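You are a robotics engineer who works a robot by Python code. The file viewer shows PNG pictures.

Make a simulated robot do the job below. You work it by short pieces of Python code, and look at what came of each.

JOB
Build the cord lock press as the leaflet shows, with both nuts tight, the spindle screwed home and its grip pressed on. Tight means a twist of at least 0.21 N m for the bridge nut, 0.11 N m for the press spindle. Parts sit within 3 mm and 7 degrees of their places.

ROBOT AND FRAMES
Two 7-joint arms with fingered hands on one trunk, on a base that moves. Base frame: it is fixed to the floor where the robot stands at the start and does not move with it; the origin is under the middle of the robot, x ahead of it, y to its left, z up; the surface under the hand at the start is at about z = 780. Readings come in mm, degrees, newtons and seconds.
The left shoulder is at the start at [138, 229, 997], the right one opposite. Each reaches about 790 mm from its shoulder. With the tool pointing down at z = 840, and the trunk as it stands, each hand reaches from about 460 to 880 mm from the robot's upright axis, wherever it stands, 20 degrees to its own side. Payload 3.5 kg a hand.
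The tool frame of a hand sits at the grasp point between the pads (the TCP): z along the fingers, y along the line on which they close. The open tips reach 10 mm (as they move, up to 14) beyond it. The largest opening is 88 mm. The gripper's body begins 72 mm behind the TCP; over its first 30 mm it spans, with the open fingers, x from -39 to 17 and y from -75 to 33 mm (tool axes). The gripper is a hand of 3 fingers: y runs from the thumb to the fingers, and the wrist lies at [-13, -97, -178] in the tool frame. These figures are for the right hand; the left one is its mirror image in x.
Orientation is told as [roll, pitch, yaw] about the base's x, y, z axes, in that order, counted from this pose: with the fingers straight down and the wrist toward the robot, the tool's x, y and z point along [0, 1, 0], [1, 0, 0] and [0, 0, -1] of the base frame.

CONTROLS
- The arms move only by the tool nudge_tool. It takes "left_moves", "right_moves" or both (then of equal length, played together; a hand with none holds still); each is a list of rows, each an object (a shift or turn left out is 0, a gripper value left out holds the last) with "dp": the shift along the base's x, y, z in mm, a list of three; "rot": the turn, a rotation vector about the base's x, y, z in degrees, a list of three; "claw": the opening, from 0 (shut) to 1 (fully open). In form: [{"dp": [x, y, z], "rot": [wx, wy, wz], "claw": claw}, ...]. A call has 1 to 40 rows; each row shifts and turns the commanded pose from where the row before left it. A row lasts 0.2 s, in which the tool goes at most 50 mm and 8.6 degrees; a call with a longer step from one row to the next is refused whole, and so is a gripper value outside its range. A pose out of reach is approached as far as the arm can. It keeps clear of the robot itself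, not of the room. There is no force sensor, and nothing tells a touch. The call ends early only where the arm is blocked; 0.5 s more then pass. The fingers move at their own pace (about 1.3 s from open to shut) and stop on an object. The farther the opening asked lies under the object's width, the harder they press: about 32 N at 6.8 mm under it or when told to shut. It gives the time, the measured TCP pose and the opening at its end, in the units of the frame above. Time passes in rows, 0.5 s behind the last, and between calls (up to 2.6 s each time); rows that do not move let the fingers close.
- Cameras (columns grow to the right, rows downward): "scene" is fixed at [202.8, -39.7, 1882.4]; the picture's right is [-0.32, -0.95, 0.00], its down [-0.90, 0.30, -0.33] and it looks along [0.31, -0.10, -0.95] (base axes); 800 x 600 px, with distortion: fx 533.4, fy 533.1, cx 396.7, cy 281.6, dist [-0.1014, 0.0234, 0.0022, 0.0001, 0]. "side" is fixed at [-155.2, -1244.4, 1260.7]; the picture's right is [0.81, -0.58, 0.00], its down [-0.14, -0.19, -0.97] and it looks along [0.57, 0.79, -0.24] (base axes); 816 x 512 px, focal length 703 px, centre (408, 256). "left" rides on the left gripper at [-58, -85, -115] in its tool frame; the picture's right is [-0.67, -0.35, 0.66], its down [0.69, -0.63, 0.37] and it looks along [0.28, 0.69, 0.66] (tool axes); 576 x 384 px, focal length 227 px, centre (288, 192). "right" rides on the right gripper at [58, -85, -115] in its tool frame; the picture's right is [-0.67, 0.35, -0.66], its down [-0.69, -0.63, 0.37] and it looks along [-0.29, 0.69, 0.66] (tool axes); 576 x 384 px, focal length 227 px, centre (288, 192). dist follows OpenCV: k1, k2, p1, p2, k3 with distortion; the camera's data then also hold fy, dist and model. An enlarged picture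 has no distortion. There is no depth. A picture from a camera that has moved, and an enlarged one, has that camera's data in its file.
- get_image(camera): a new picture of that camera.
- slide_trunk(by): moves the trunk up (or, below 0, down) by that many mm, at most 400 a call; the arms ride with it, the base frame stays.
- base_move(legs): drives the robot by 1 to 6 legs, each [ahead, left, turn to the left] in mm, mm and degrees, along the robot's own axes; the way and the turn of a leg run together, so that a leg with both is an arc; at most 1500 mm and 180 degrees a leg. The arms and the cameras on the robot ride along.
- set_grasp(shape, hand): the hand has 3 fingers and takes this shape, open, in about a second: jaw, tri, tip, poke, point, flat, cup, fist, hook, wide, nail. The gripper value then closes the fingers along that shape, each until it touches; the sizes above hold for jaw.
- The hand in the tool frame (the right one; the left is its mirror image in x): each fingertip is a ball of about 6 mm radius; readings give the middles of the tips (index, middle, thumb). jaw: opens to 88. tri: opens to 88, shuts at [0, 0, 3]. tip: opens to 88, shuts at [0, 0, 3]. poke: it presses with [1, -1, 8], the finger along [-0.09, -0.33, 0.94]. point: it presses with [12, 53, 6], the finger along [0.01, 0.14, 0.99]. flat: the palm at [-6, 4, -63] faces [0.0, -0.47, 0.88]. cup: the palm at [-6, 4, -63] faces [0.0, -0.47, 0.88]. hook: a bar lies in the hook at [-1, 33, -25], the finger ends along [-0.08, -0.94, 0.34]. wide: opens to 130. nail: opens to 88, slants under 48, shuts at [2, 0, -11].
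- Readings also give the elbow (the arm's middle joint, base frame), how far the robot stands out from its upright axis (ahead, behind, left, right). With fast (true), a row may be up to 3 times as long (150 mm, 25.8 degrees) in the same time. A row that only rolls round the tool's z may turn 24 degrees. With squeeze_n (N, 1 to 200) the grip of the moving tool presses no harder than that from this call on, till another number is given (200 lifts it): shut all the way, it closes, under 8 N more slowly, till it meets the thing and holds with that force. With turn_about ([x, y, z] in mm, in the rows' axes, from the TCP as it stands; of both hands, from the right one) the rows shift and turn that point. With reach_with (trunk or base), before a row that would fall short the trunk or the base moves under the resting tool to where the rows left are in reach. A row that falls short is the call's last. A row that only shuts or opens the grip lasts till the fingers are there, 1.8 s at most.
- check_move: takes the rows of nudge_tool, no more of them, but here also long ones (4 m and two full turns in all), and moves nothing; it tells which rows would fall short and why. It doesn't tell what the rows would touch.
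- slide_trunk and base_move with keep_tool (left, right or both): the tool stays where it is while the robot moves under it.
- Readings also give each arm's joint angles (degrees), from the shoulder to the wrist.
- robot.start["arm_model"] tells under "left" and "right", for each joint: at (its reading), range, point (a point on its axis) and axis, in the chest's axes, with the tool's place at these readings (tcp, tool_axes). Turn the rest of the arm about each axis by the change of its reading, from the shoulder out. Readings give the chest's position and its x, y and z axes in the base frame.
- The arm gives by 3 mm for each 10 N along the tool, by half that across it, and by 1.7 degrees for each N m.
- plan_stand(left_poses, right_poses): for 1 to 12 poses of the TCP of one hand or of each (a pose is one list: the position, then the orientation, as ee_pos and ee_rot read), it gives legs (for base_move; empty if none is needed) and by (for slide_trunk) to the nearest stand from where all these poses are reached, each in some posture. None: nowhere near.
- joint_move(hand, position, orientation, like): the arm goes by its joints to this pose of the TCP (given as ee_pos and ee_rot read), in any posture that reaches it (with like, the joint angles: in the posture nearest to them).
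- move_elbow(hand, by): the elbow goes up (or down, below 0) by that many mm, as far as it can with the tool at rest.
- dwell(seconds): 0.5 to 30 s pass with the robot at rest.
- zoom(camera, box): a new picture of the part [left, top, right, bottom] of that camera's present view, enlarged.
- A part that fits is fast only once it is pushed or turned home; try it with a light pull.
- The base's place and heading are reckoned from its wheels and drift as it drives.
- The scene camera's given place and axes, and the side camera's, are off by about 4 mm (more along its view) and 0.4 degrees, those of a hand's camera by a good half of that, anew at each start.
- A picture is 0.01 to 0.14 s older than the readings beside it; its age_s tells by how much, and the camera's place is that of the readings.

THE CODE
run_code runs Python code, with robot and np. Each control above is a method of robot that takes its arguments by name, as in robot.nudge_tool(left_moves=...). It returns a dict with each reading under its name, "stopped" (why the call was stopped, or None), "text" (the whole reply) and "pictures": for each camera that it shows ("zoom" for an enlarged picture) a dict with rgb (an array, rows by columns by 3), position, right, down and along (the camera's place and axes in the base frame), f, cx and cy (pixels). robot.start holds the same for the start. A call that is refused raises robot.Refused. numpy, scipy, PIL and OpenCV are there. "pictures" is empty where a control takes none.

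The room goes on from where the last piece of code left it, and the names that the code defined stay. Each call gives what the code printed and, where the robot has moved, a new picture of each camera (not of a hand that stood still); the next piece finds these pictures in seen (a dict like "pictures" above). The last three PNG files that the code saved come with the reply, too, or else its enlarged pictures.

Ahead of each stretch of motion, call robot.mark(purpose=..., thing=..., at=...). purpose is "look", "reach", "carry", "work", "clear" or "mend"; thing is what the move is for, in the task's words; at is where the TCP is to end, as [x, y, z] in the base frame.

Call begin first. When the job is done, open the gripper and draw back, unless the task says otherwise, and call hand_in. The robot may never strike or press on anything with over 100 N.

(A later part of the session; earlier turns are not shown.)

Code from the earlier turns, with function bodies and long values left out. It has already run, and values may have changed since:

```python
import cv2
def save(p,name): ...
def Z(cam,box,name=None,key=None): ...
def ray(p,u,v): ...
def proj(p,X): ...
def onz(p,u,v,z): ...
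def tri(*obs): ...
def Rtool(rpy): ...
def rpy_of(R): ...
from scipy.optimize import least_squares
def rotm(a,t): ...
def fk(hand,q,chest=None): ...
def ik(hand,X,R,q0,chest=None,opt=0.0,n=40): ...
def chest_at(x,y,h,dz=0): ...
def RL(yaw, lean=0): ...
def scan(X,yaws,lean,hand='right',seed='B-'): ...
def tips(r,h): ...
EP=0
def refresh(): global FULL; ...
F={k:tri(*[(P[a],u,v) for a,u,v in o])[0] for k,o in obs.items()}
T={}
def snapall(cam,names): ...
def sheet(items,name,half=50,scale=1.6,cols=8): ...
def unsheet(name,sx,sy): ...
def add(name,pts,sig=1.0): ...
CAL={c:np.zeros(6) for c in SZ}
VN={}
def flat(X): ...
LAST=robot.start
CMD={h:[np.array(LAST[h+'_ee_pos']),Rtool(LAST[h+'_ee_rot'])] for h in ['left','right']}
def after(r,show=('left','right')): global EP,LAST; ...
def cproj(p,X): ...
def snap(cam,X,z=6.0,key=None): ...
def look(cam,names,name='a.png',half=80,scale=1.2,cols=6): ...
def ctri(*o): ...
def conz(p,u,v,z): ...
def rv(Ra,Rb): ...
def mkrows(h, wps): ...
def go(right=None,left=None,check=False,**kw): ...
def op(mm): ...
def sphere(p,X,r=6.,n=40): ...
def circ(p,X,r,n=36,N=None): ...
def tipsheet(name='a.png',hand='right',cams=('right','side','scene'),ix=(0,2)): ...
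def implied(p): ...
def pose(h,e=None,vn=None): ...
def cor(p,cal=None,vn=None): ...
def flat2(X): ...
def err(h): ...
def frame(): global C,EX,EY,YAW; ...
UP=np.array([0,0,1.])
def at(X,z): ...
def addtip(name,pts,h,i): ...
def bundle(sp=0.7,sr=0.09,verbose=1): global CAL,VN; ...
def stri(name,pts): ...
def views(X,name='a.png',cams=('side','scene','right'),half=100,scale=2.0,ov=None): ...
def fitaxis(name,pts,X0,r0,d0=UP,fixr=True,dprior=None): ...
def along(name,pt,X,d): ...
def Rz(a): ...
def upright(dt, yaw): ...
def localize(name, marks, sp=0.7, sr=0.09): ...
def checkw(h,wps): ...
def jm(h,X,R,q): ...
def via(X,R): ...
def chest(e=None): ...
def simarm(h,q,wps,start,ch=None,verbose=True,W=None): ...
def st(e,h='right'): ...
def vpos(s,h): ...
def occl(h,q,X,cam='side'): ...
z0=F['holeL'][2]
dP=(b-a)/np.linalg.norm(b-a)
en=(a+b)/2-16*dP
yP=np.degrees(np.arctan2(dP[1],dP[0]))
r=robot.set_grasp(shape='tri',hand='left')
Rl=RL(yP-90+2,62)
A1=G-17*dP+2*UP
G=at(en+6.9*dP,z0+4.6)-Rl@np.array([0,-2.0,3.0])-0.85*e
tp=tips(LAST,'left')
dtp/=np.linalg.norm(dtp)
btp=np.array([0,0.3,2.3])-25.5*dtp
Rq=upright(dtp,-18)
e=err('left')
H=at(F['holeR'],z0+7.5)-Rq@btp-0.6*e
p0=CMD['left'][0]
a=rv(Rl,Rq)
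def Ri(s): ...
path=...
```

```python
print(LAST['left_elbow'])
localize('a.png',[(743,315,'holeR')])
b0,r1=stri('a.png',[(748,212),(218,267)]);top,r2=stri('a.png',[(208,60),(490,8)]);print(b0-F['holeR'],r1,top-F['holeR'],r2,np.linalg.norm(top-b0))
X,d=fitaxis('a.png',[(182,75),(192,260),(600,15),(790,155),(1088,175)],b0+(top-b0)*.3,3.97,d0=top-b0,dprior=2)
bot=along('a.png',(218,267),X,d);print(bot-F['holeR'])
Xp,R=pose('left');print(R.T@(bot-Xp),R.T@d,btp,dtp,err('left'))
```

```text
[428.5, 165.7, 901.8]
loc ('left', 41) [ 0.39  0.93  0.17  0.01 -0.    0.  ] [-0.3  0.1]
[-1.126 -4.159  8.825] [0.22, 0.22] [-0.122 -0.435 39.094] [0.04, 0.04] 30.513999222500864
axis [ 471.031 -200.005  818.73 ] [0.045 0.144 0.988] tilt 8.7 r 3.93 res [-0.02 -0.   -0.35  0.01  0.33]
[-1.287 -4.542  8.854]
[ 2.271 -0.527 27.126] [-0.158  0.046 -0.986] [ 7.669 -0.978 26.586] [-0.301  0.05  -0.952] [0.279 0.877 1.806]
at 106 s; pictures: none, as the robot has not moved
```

```python
bt=R.T@(bot-Xp);dt=R.T@d;pinch=bt+25*dt
dtp=np.array([-0.135,0.04,-0.99]);dtp/=np.linalg.norm(dtp);btp=pinch-25*dtp
e=err('left');Rq=upright(dtp,-18);Hh=at(F['holeR'],0)-Rq@btp-e*[0.7,0.7,1]
robot.mark(purpose='work',thing='dowel pin',at=[float(a) for a in Hh+790*UP])
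go(left=[(Hh+(z0+3.5)*UP,Rq,None,4,5.5),(Hh+(z0+1)*UP,None,None,2.5),(Hh+(z0-10)*UP,None,None,3),(None,None,None,4)])
print(LAST['left_elbow'])
views(F['holeR']+12*UP,cams=('side','left','scene'),half=100,scale=2.1,ov=lambda p:[circ(p,F['holeR'],5.3,20),circ(p,F['holeR']+22*UP,3.2,16)])
```

```text
EP 42 t 107.5 stopped None
left [ 471.6 -194.5  817.9] [ -7.9  -2.4 -18. ] err [-0.04  0.79  1.73] [-0.16 -0.06 -0.01] w 3.5 
   tips [[-7.9, 5.7, 2.0], [6.8, 5.0, 2.6], [-0.1, -7.6, 2.2]] q [100.7, 8.6, -60.3, 97.9, 77.8, -117.1, 121.9]
[429.1, 147.3, 914.6]
at 108 s; pictures: scene, left, side, a.png
```

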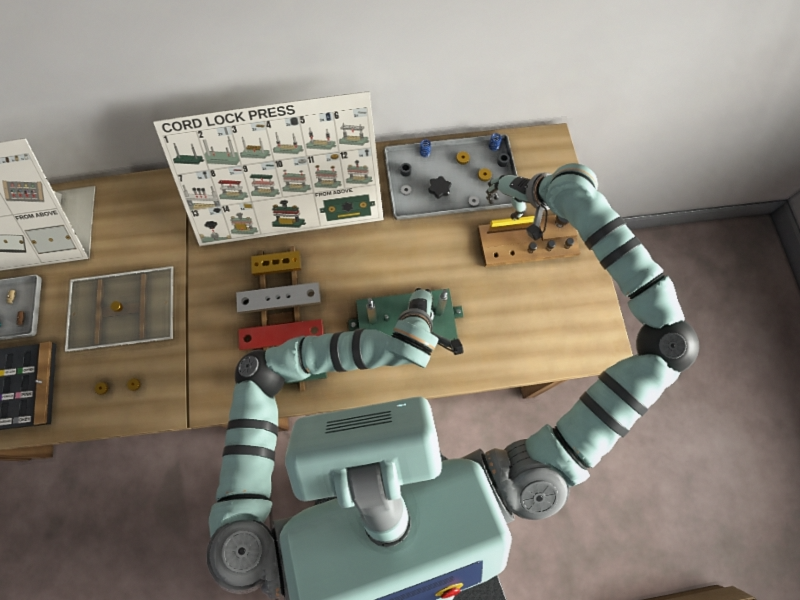

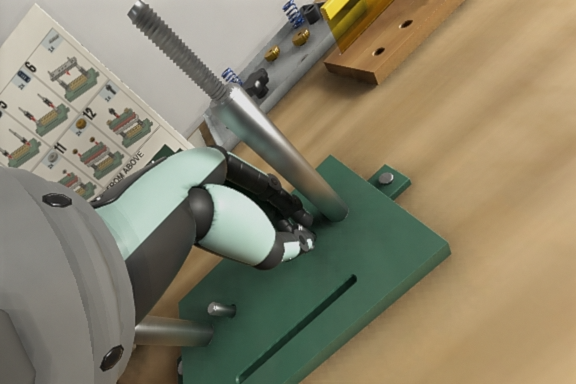

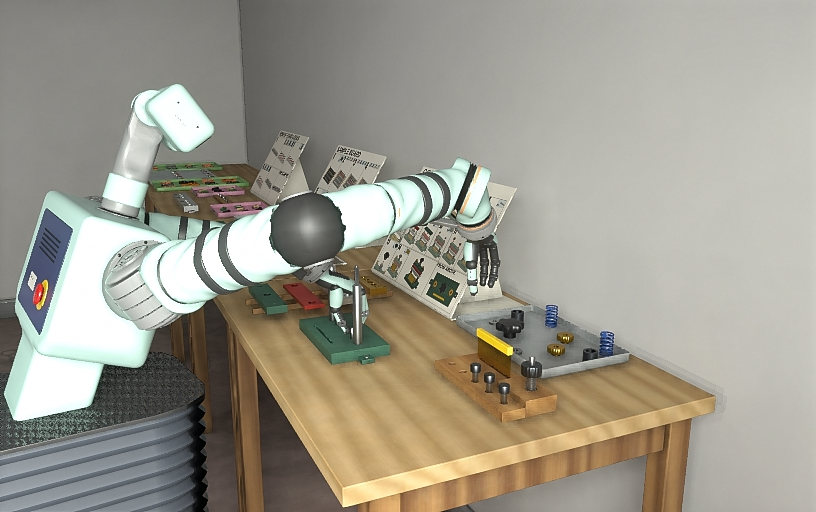

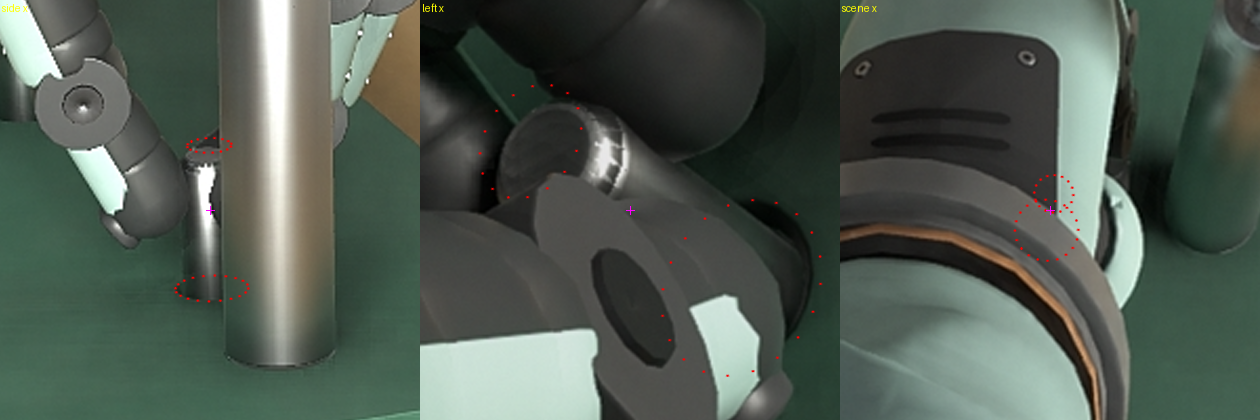

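```python
robot.mark(purpose='clear',thing='dowel pin',at=[472,-195,818])
go(left=[(None,None,op(38),4),(None,None,None,4)])
views(F['holeR']+12*UP,cams=('side','left'),half=100,scale=2.1,ov=lambda p:[circ(p,F['holeR']+20*UP,3.2,16)])
def pf(X): return np.array([(X-C)@EX,(X-C)@EY,X[2]]).round(1)
cB=(F['brL']+F['brR'])/2
for u,v in [(256,254),(544,221),(261,354),(551,320)]:
    X=conz('Sbr',u,v,809.3);print(((X-cB)@EX).round(1),((X-cB)@EY).round(1))
cG=(F['gyL']+F['gyR'])/2
for u,v in [(167,467),(655,407),(171,583),(666,521)]:
    X=conz('Sbr',u,v,807.1);print(((X-cG)@EX).round(1),((X-cG)@EY).round(1))
print('leaflet',(conz('Sbr',400,129,781)-cB)@EX,'rails',[(conz('Sbr',u,v,793)-cB)@EY for u,v in [(301,217),(329,213),(487,196),(515,192)]])
p=T[('side',37,'brR')];print([ (X-cB).round(1) for X in [tri((cor(p),*(np.array(cproj(p,F['brR']))+[(222-300)/2,(b-100)/2])),(dict(position=conz('Sbr',551,320,809.3)+1000*UP,along=-UP,right=EX,down=EY,f=1,cx=0,cy=0),0,0))[0] for b in (113,192)]])
```

```text
EP 43 t 109.3 stopped None
left [ 471.5 -194.5  818.2] [ -7.9  -2.4 -18. ] err [-0.14  0.79  2.03] [-0.16 -0.06 -0.01] w 37.3 
   tips [[-7.0, 25.0, 4.7], [6.6, 25.6, 4.3], [-0.3, -24.5, 1.8]] q [100.7, 8.6, -60.2, 97.9, 77.8, -117.1, 122.0]
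19.6 52.5
19.1 -53.3
-19.9 52.3
-20.2 -53.2
21.6 88.0
21.9 -87.9
-22.1 87.9
-21.7 -88.3
leaflet 76.63584555000332 rails [np.float64(39.119854730888655), np.float64(28.642665013670303), np.float64(-30.5214593112544), np.float64(-41.058170005663335)]
[array([-30.2, -48.2,   2.8]), array([-30.2, -48.2, -12.5])]
at 109 s; pictures: scene, left, side, a.png
```

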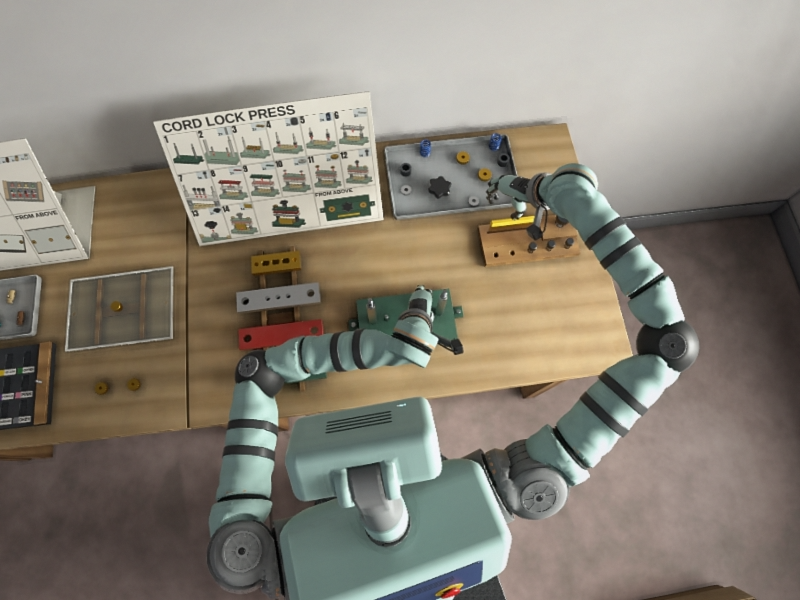

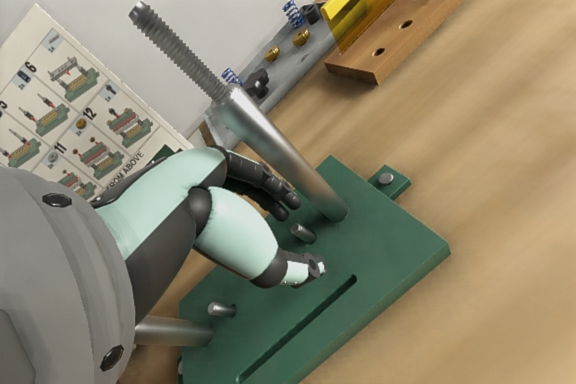

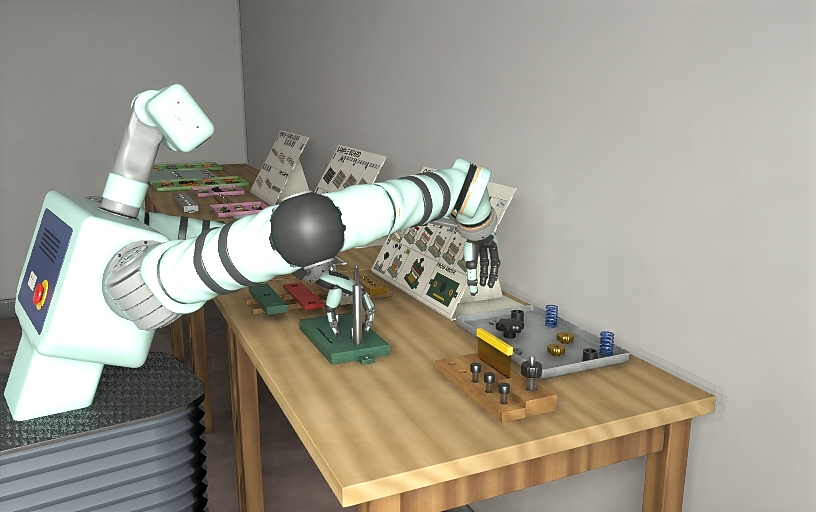

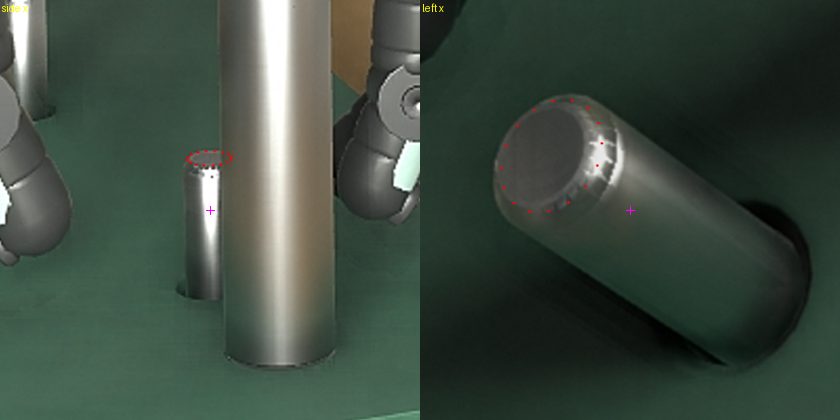

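```python
robot.mark(purpose='reach',thing='brass nest',at=[float(cB[0]),float(cB[1]),804])
YP=-11.26;Rv=RL(YP);p0=CMD['left'][0]
path=[(p0+18*UP+2*EY,None,None,12),(at(p0+18*EY,900),RL(-14,-4),None,35),(at(p0+35*EY+10*EX,970),Rv,op(54),40),(np.array([570,-55,970.]),None,None,48),(at(cB-15*EX-10*EY,880),None,None,45),(at(cB,835),None,None,20),(at(cB,825),None,None,6),(None,None,None,4)]
simarm('left',LAST['left_joint angles'],path,st(EP,'left'))
if go(left=path,check=True):
    go(left=path)
    look('left',['brL','brR','gyR','gy3'],'a.png',half=100,scale=1.5,cols=4)
    tipsheet('b.png','left',cams=('left','side'),ix=(0,1,2))
```

```text
[ 472. -193.  834.] [ 102.    9.  -59.   98.   81. -119.  122.] e0 m32 [430. 145. 926.] 926
[ 475. -178.  900.] [ 114.   11.  -55.   94.   99. -130.  130.] e0 m34 [434. 138. 989.] 941
[ 488. -163.  970.] [ 125.   13.  -54.   86.  112. -136.  130.] e0 m28 [ 426.  135. 1051.] 1005
[570. -55. 970.] [ 112.   28.  -45.   92.  107. -136.  115.] e0 m28 [ 447.  226. 1011.] 1011
[667.  66. 880.] [  90.   35.  -32.   90.   84. -120.   81.] e0 m44 [433. 300. 912.] 912
[684.  73. 835.] [  85.   34.  -33.   87.   76. -112.   74.] e0 m52 [426. 302. 886.] 886
[684.  73. 825.] [  84.   34.  -33.   88.   75. -110.   74.] e0 m54 [423. 303. 881.] 881
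[684.  73. 825.] [  84.   34.  -33.   88.   75. -110.   74.] e0 m54 [423. 303. 881.] 881
19 rows: every row is in reach
EP 44 t 113.4 stopped None
left [683.9  73.9 825.3] [  0.2  -0.1 -11.1] err [-0.26  0.58  0.3 ] [ 0.18 -0.14  0.16] w 53.5 
   tips [[-6.9, 33.1, 4.1], [7.1, 33.0, 3.4], [0.0, -34.6, 2.1]] q [85.9, 36.4, -37.0, 88.0, 76.3, -107.1, 75.0]
at 113 s; pictures: scene, left, side, a.png, b.png
```

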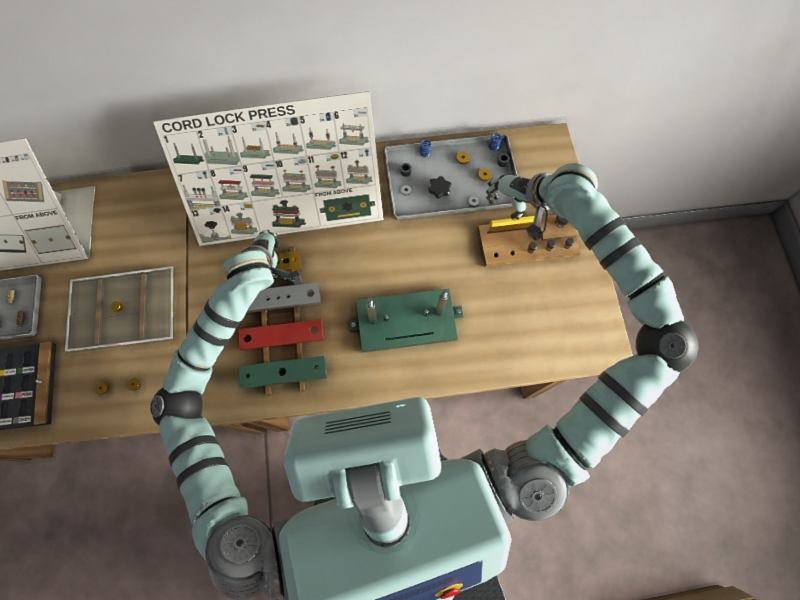

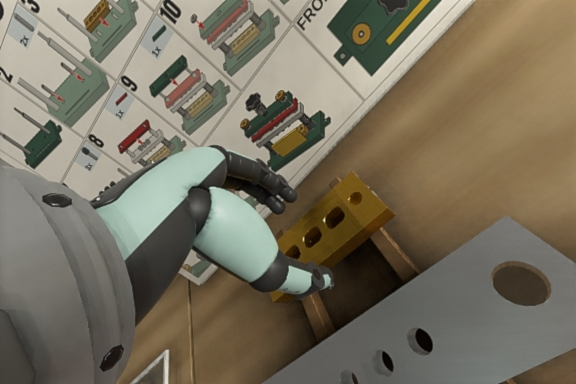

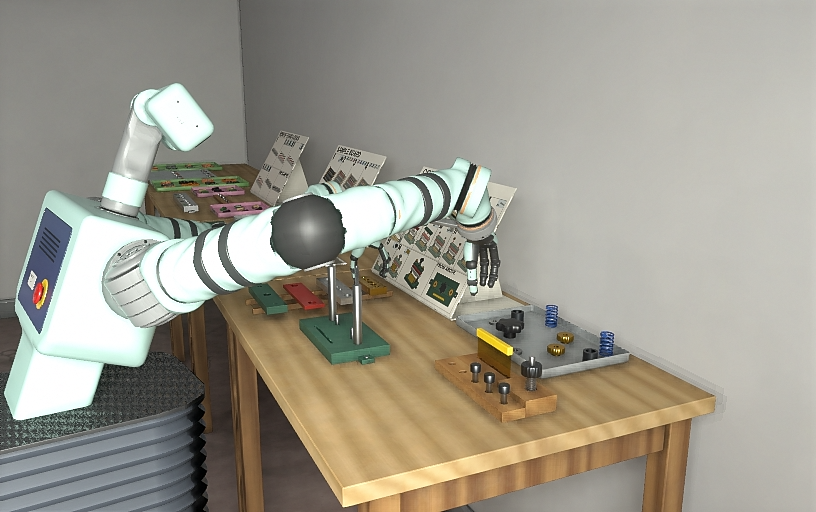

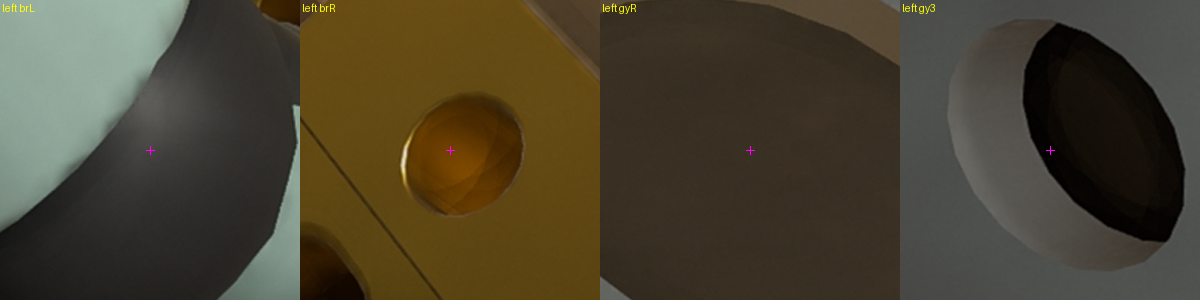

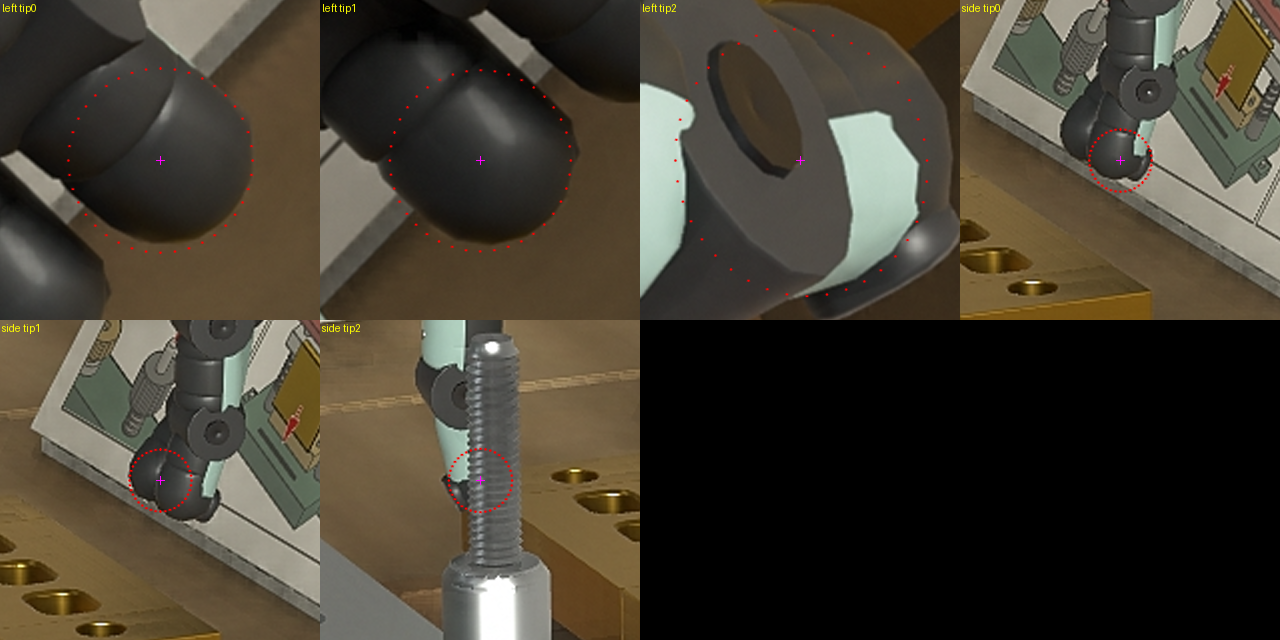

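```python
add('a.png',[(462,154),(1066,145)],sig=2);addtip('b.png',[(163,155),(1118,154)],'left',0);bundle(verbose=0);print(VN[('left',EP)],CAL['left'],F['brR'],F['brL'],err('left'))
Z('left',[220,80,350,180],'a.png');Z('left',[320,0,450,85],'b.png');Z('left',[150,0,300,100],'c.png')
```

```text
[ 0.168  0.171  0.715 -0.006  0.001 -0.003] [-0.147  1.719 -1.823 -0.124  0.112 -0.078] [676.187  32.332 808.834] [692.499 114.463 809.064] [-0.095  0.747  1.015]
at 113 s; pictures: a.png, b.png, c.png
```

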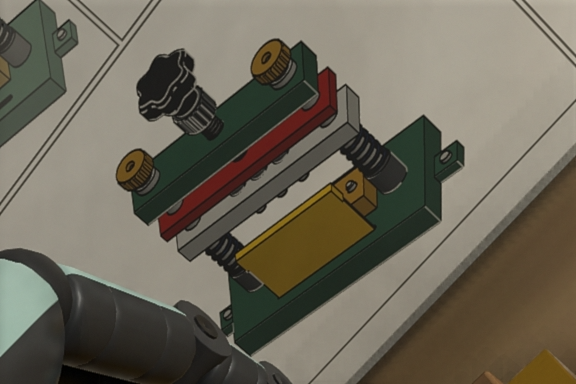

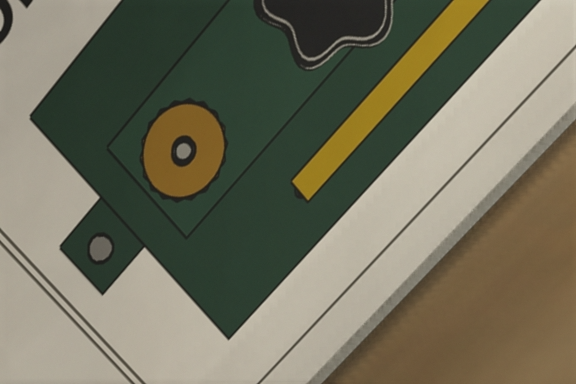

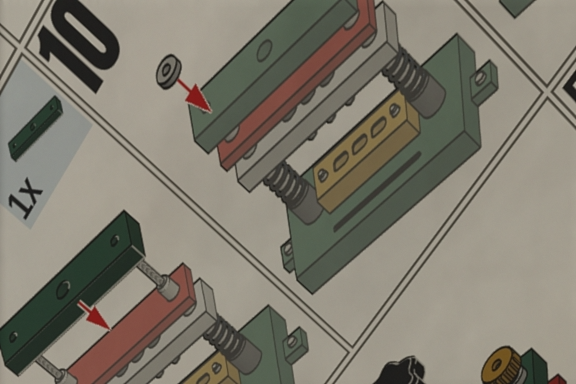

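```python
cB=(F['brL']+F['brR'])/2;e=err('left');G=at(cB,805.8)+0.3*EX-0.8*e
go(left=[(G+6*UP,None,None,8),(G,None,None,3),(None,None,0,4),(None,None,None,4)],squeeze_n=25)
def holes(names,cams,name='a.png',half=70,scale=1.5,cols=6,pos=None,r=None):
    it=[]
    for c in cams:
        for n in names:
            X=(pos or F)[n];p=snap(c,X)
            if p is not None: it.append((p,cproj(p,X),f'{c} {n}',[circ(p,X,r[n] if isinstance(r,dict) else r,24)] if r else []))
    sheet(it,name,half,scale,cols)
holes(['brL','brR'],['left','side','scene'],r=4.6)
```

```text
EP 45 t 116.0 stopped None
left [684.1  73.3 807. ] [  0.2  -0.1 -11.1] err [-0.61  0.56  2.01] [ 0.18 -0.14  0.16] w 31.5 
   tips [[-8.2, 22.9, 2.8], [7.4, 23.0, 3.0], [0.6, -23.3, 2.4]] q [83.9, 35.9, -37.6, 88.0, 73.6, -104.7, 74.1]
at 116 s; pictures: scene, left, side, a.png
```

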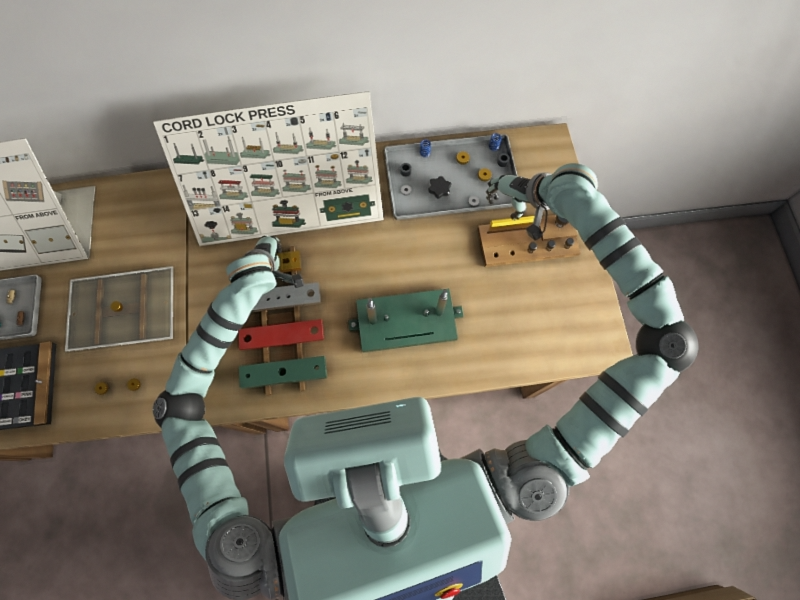

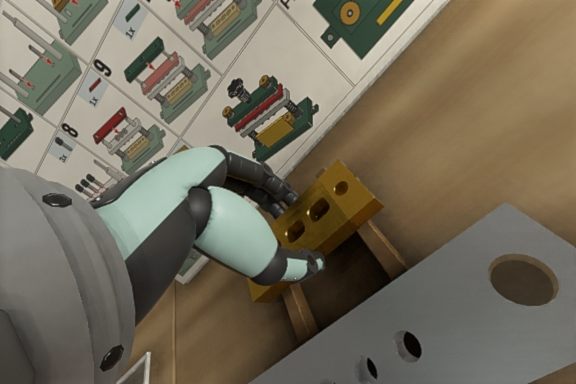

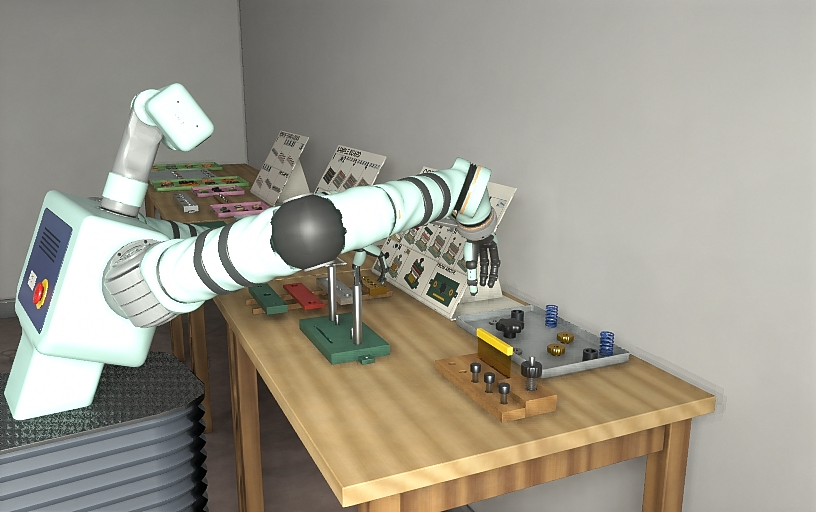

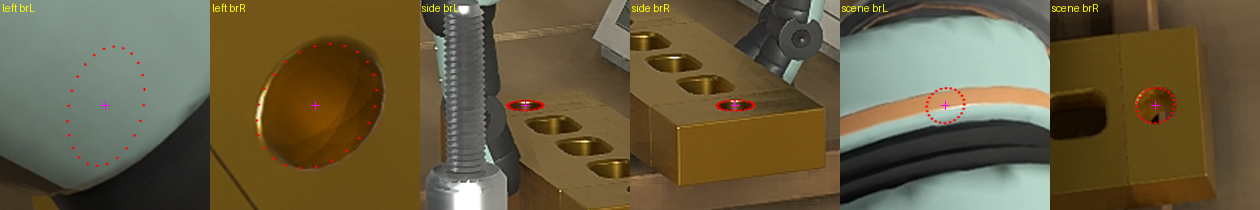

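```python
localize('a.png',[(320,103,'brR')]);Xp,R=pose('left');HT={n:R.T@(F[n]-Xp) for n in ['brL','brR']};ct=(HT['brL']+HT['brR'])/2;print(ct)
z0=C[2];H=at(C,z0+20+5+16)-Rv@ct-0.5*err('left')
robot.mark(purpose='carry',thing='brass nest',at=[float(a) for a in H-25*UP])
p0=CMD['left'][0]
path=[(p0+10*UP,None,None,5),(p0+50*UP-5*EX,None,None,20),(np.array([590,-50,965.]),None,None,38),(at(H+25*EX+10*EY,978),None,None,35),(at(H,962),None,None,20),(at(H,865),None,None,25),(H+5*UP,None,None,12),(H,None,None,3),(None,None,None,4)]
simarm('left',LAST['left_joint angles'],path,st(EP,'left'))
if go(left=path,check=True):
    go(left=path)
    Xp,R=pose('left');HP={n:Xp+R@HT[n] for n in HT};HP['pR']=F['holeR']+20*UP;HP['pL']=F['holeL']+20*UP
    holes(['brL','brR','pR'],['left','side','scene'],pos=HP,r=4.6)
    save(snap('left',HP['brR']-10*UP,2.5),'b.png');save(snap('side',C+30*UP),'c.png')
```

```text
loc ('left', 45) [ 0.14  0.3   0.11 -0.    0.    0.  ] [-0.1  0. ]
[-0.175  0.146 -1.841]
[685.  73. 815.] [  85.   36.  -37.   88.   75. -106.   74.] e0 m56 [423. 312. 886.] 886
[680.  74. 855.] [  89.   37.  -36.   88.   81. -112.   77.] e0 m52 [429. 311. 908.] 897
[590. -50. 965.] [ 111.   28.  -45.   89.  103. -132.  109.] e0 m32 [ 448.  228. 1005.] 914
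[ 507. -151.  978.] [ 124.   16.  -53.   85.  111. -135.  126.] e0 m29 [ 428.  147. 1052.] 1011
[ 480. -156.  962.] [ 125.   15.  -56.   90.  113. -135.  133.] e0 m29 [ 428.  145. 1053.] 1053
[ 480. -156.  865.] [ 112.   13.  -61.   97.   99. -130.  134.] e0 m34 [437. 151. 983.] 983
[ 480. -156.  844.] [ 110.   13.  -63.   97.   96. -129.  134.] e0 m35 [437. 152. 966.] 966
[ 480. -156.  839.] [ 109.   12.  -63.   97.   95. -129.  133.] e0 m35 [437. 152. 963.] 963
[ 480. -156.  839.] [ 109.   12.  -63.   97.   95. -129.  133.] e0 m35 [437. 152. 963.] 963
25 rows: every row is in reach
EP 46 t 121.2 stopped None
left [ 480.6 -156.7  839.1] [  0.2  -0.1 -11.1] err [ 0.32 -0.88  0.43] [ 0.18 -0.14  0.16] w 29.0 
   tips [[-7.1, 22.3, 3.2], [7.6, 22.1, 4.2], [0.8, -22.4, 2.2]] q [109.2, 12.8, -63.0, 98.1, 95.5, -129.4, 134.1]
at 121 s; pictures: scene, left, side, a.png, b.png, c.png
```

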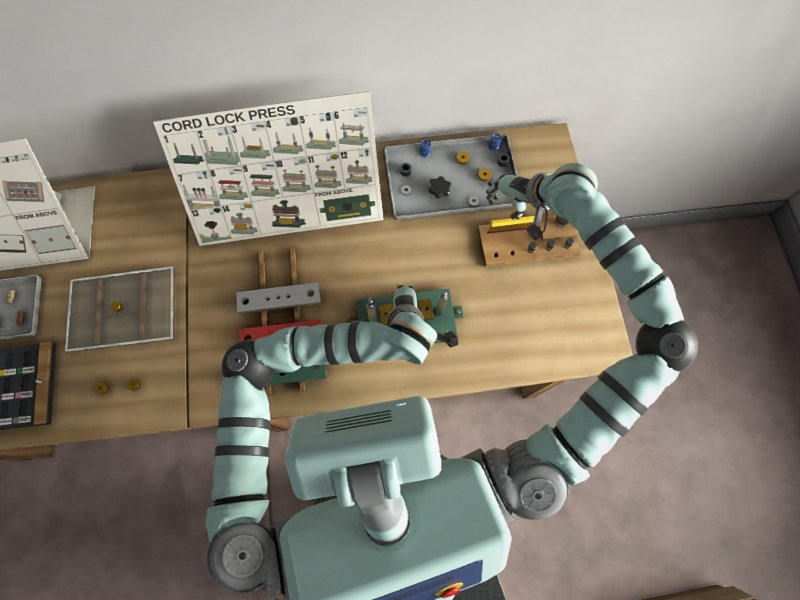

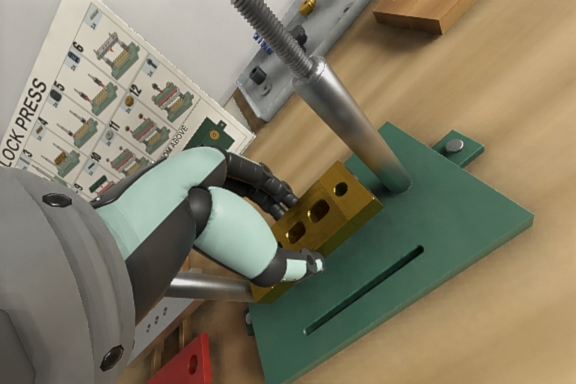

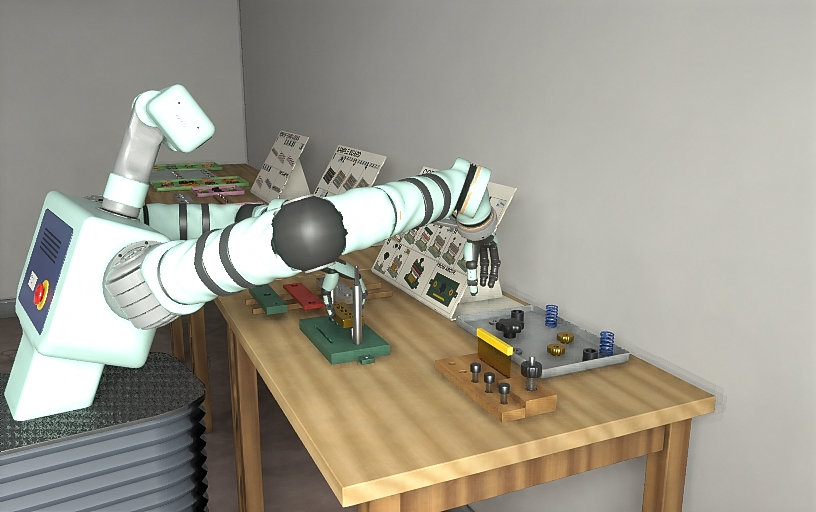

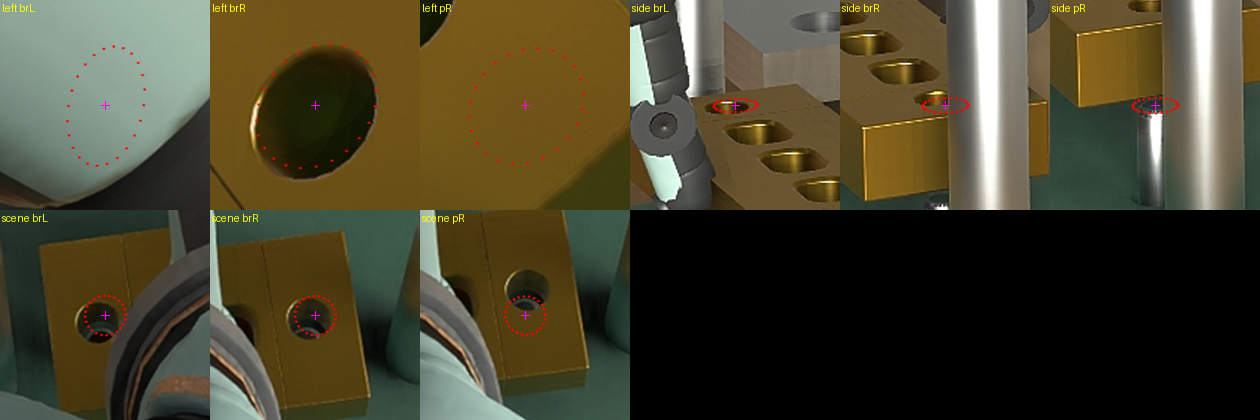

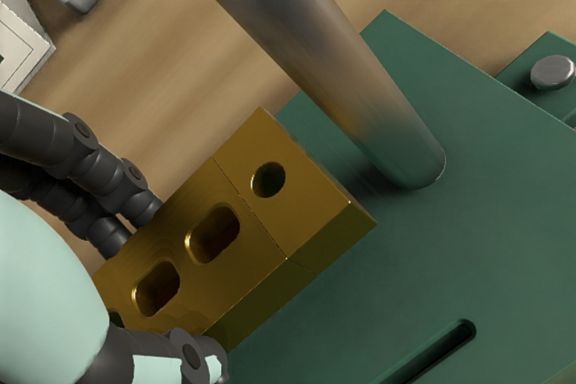

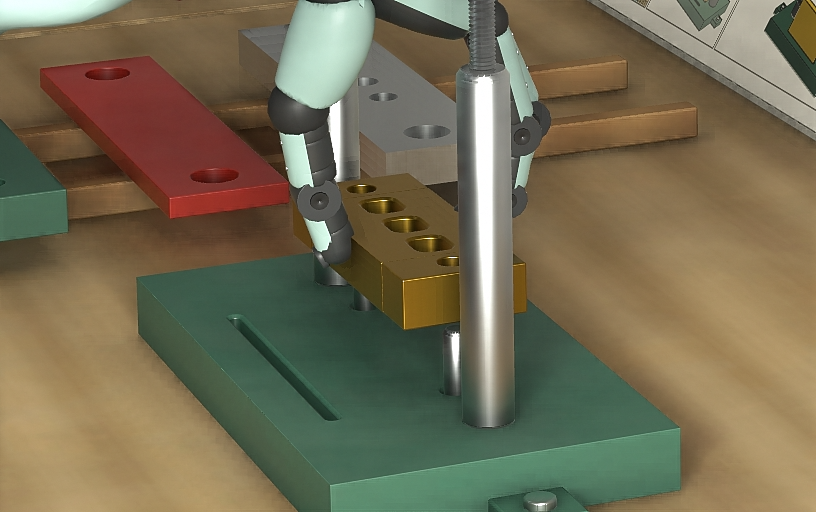

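```python
def rigid(name,marks,X0,R0_=None,prior=(0.0,0.0)):
    R0_=Rz(YP) if R0_ is None else R0_
    o=[(cor(unsheet(name,a,b)[0]),)+unsheet(name,a,b)[1:3]+(np.array(m,float),) for a,b,m in marks]
    def un(x): return X0+x[:3],cv2.Rodrigues(np.radians(x[3:]))[0]@R0_
    def f(x):
        X,R=un(x);r=[]
        for p,u,v,m in o:
            W=X+R@m;r+=list((proj(p,W)-[u,v])*((W-p['position'])@p['along'])/p['f'])
        return np.r_[r,x[:3]*prior[0],x[3:]*prior[1]]
    s=least_squares(f,np.zeros(6));X,R=un(s.x);print('part',pf(X),(X-C)@EX,(X-C)@EY,'rot(x,y,z in press axes)',(Rz(YP).T@rv(Rz(YP),R)).round(2),'res',s.fun[:-6].round(2));return X,R
XN,RN=rigid('a.png',[(727,107,(0,42,0)),(97,322,(0,42,0)),(937,99,(0,-42,0)),(310,317,(0,-42,0)),(862,126,(-20,-53,0)),(865,200,(-20,-53,-16)),(1046,101,(20,-53,0)),(1049,174,(20,-53,-16)),(39,244,(20,53,0)),(341,231,(20,-53,0)),(367,397,(-20,-53,0))],at(C,842))
for s,n in [(42,'holeL'),(-42,'holeR')]: print(XN+RN@[0,s,-16]-F[n])
pR=conz(*unsheet('a.png',1152,108)[:3],z0+20);print('pinR top by side',pR-F['holeR'])
```

```text
part [ -0.3   0.8 841. ] -0.2833267874032484 0.8069617025551339 rot(x,y,z in press axes) [-1.29  0.43  0.04] res [ 0.01  0.02 -0.14 -0.01 -0.05 -0.31 -0.49  0.47 -0.13 -0.13 -0.4   0.35  0.55 -0.21  0.17  0.3  -0.37  0.02  0.37 -0.43  0.57  0.07]
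[-0.315  0.547 23.536]
[-0.288  0.495 25.41 ]
pinR top by side [-1.464 -1.221 19.986]
at 121 s; pictures: none, as the robot has not moved
```

```python
def correct(h,Xpart,Rpart,Xgoal,Rgoal=None,gain=1.0):
    # commanded pose that brings the held part's frame to the goal
    Rgoal=Rz(YP) if Rgoal is None else Rgoal
    dR=cv2.Rodrigues(np.radians(rv(Rpart,Rgoal)*gain))[0];p,R=CMD[h]
    return Xgoal+dR@(p-Xpart),dR@R
robot.mark(purpose='work',thing='brass nest',at=[480,-156,814])
Pn,Rn=correct('left',XN,RN,at(C,z0+16))
go(left=[(Pn+22.5*UP,Rn,None,3),(Pn+16*UP,None,None,1.7),(Pn+3*UP,None,None,3.3),(Pn-0.6*UP,None,None,1.8),(None,None,None,4)])
HP={'brL':F['holeL']+16*UP,'brR':F['holeR']+16*UP}
holes(['brL','brR'],['side','scene','left'],pos=HP,r=4.6)
save(snap('side',C+30*UP),'c.png')
```

```text
EP 47 t 123.6 stopped None
left [ 480.2 -156.4  815.3] [  1.   -0.6 -11.1] err [-0.23  0.22  1.72] [-0.32 -0.12  0.2 ] w 29.0 
   tips [[-7.1, 22.3, 3.2], [7.6, 22.1, 4.2], [0.8, -22.4, 2.2]] q [107.0, 12.0, -65.5, 98.2, 91.7, -128.1, 133.9]
at 124 s; pictures: scene, left, side, a.png, c.png
```

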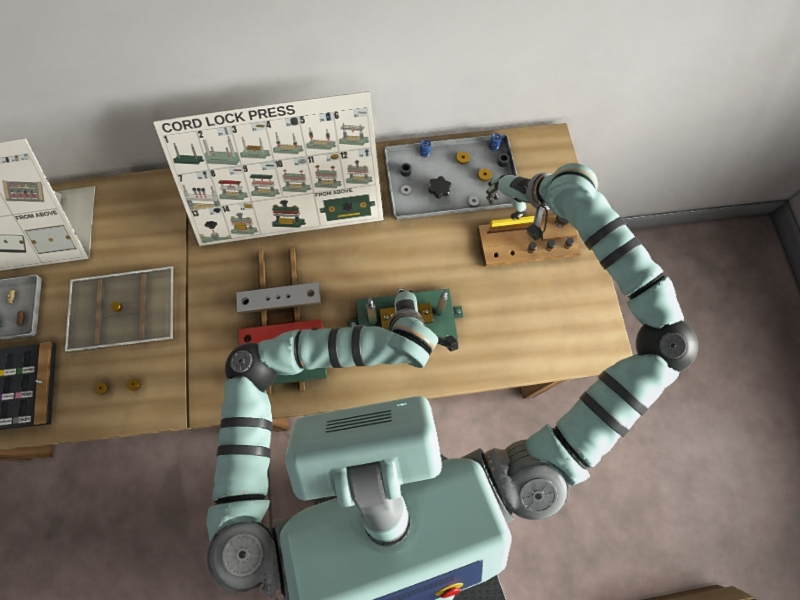

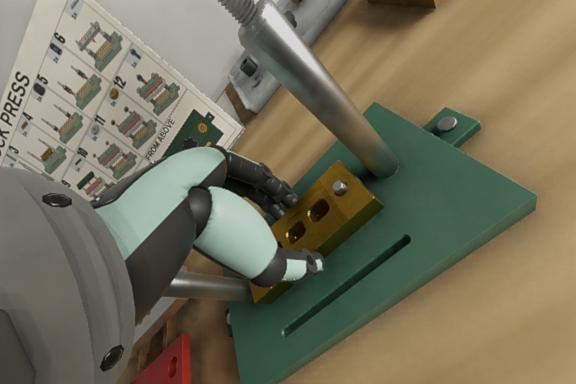

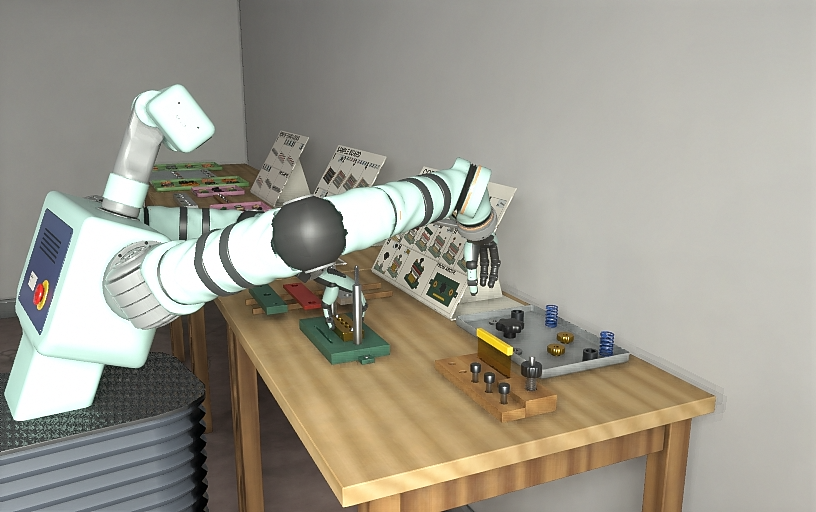

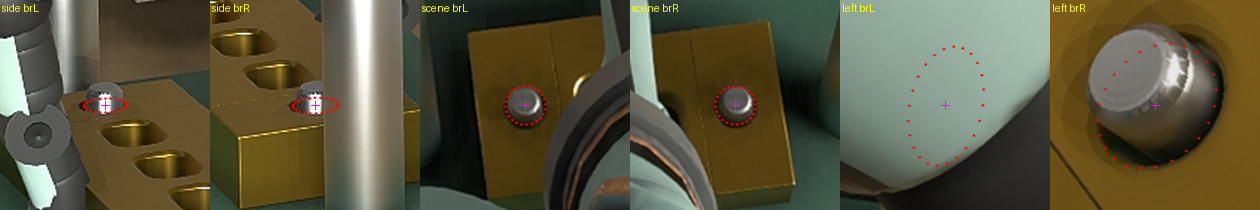

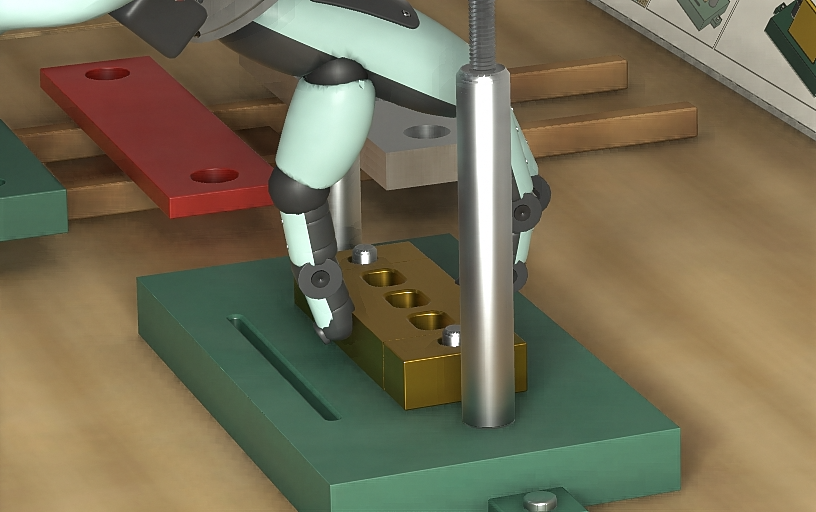

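```python
robot.mark(purpose='clear',thing='brass nest',at=[600,90,900])
cG=(F['gyL']+F['gyR'])/2;p0=CMD['left'][0]
path=[(None,None,op(56),4),(p0+25*UP,Rv,None,13),(at(p0,965),None,None,42),(np.array([545,-50,975.]),None,op(60),45),(at(cG-10*EY,915),None,None,45),(at(cG,880),None,None,20)]
simarm('left',LAST['left_joint angles'],path,st(EP,'left'))
if go(left=path,check=True): go(left=path)
for n,(u,v) in {'trBL':(30,158),'trBR':(676,88),'trFL':(82,527),'trFR':(755,446)}.items(): F[n]=conz('Stray',u,v,799)
print(ctri(('Stray',82,527),('Dtr',139,97)),ctri(('Stray',755,446),('Dtr',454,291)),ctri(('Stray',676,88),('Dtr',769,228)),ctri(('Stray',30,158),('Dtr',419,56)))
F['sprA']=ctri(('Stray',242,141),('Dtr',488,62))[0];F['sprB']=ctri(('Stray',618,103),('Dtr',690,161))[0];F['knob']=ctri(('Stray',317,365),('Dtr',335,118))[0]
print(F['sprA'],F['sprB'],F['knob'])
fs=dict(robot.start['pictures']['scene'],cam='scene',ep=0);fd=dict(robot.start['pictures']['side'],cam='side',ep=0)
print('leaflet',ctri((fs,382,219),(fd,452,319)),ctri((fs,371,92),(fd,517,187)))
look('side',['slvA','slvB','sprA','sprB','nutA','wasA'],'a.png',half=100,scale=2,cols=3);look('right',['slvA','sprA','wasA','wasB','knob','nutB'],'b.png',half=100,scale=2,cols=3)
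```

```text
[ 480. -156.  815.] [ 107.   12.  -65.   98.   92. -128.  134.] e0 m35 [437. 152. 949.] 949
[ 480. -157.  839.] [ 109.   13.  -63.   98.   95. -129.  134.] e0 m35 [438. 154. 963.] 963
[ 480. -157.  965.] [ 125.   16.  -56.   90.  114. -135.  133.] e0 m29 [ 428.  146. 1055.] 974
[545. -50. 975.] [ 115.   32.  -48.   98.  113. -136.  121.] e0 m28 [ 446.  241. 1028.] 1028
[604.  79. 915.] [  92.   44.  -34.  106.  101. -131.   99.] e0 m33 [427. 339. 938.] 938
[606.  89. 880.] [  86.   43.  -33.  108.   95. -128.   95.] e0 m36 [418. 347. 907.] 907
16 rows: every row is in reach
EP 48 t 128.3 stopped None
left [606.   89.2 880.9] [  0.    0.2 -11.2] err [-0.13  0.22  0.9 ] [0.04 0.2  0.06] w 58.8 
   tips [[-7.2, 35.7, 3.1], [7.3, 35.6, 3.7], [0.0, -35.2, 2.0]] q [85.8, 43.5, -32.7, 107.9, 95.0, -127.4, 95.2]
(array([ 708.739, -209.062,  798.756]), [0.4, 0.4]) (array([ 653.105, -497.504,  798.173]), [0.78, 0.78]) (array([ 830.3  , -533.917,  799.651]), [0.16, 0.16]) (array([ 889.524, -245.307,  798.284]), [0.2, 0.2])
[ 851.907 -331.552  824.522] [ 817.052 -495.38   824.64 ] [ 742.621 -327.307  813.518]
leaflet (array([ 720.532, -180.677,  783.027]), [0.57, 0.57]) (array([ 861.019, -211.054, 1047.947]), [0.98, 0.98])
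at 128 s; pictures: scene, left, side, a.png, b.png
```

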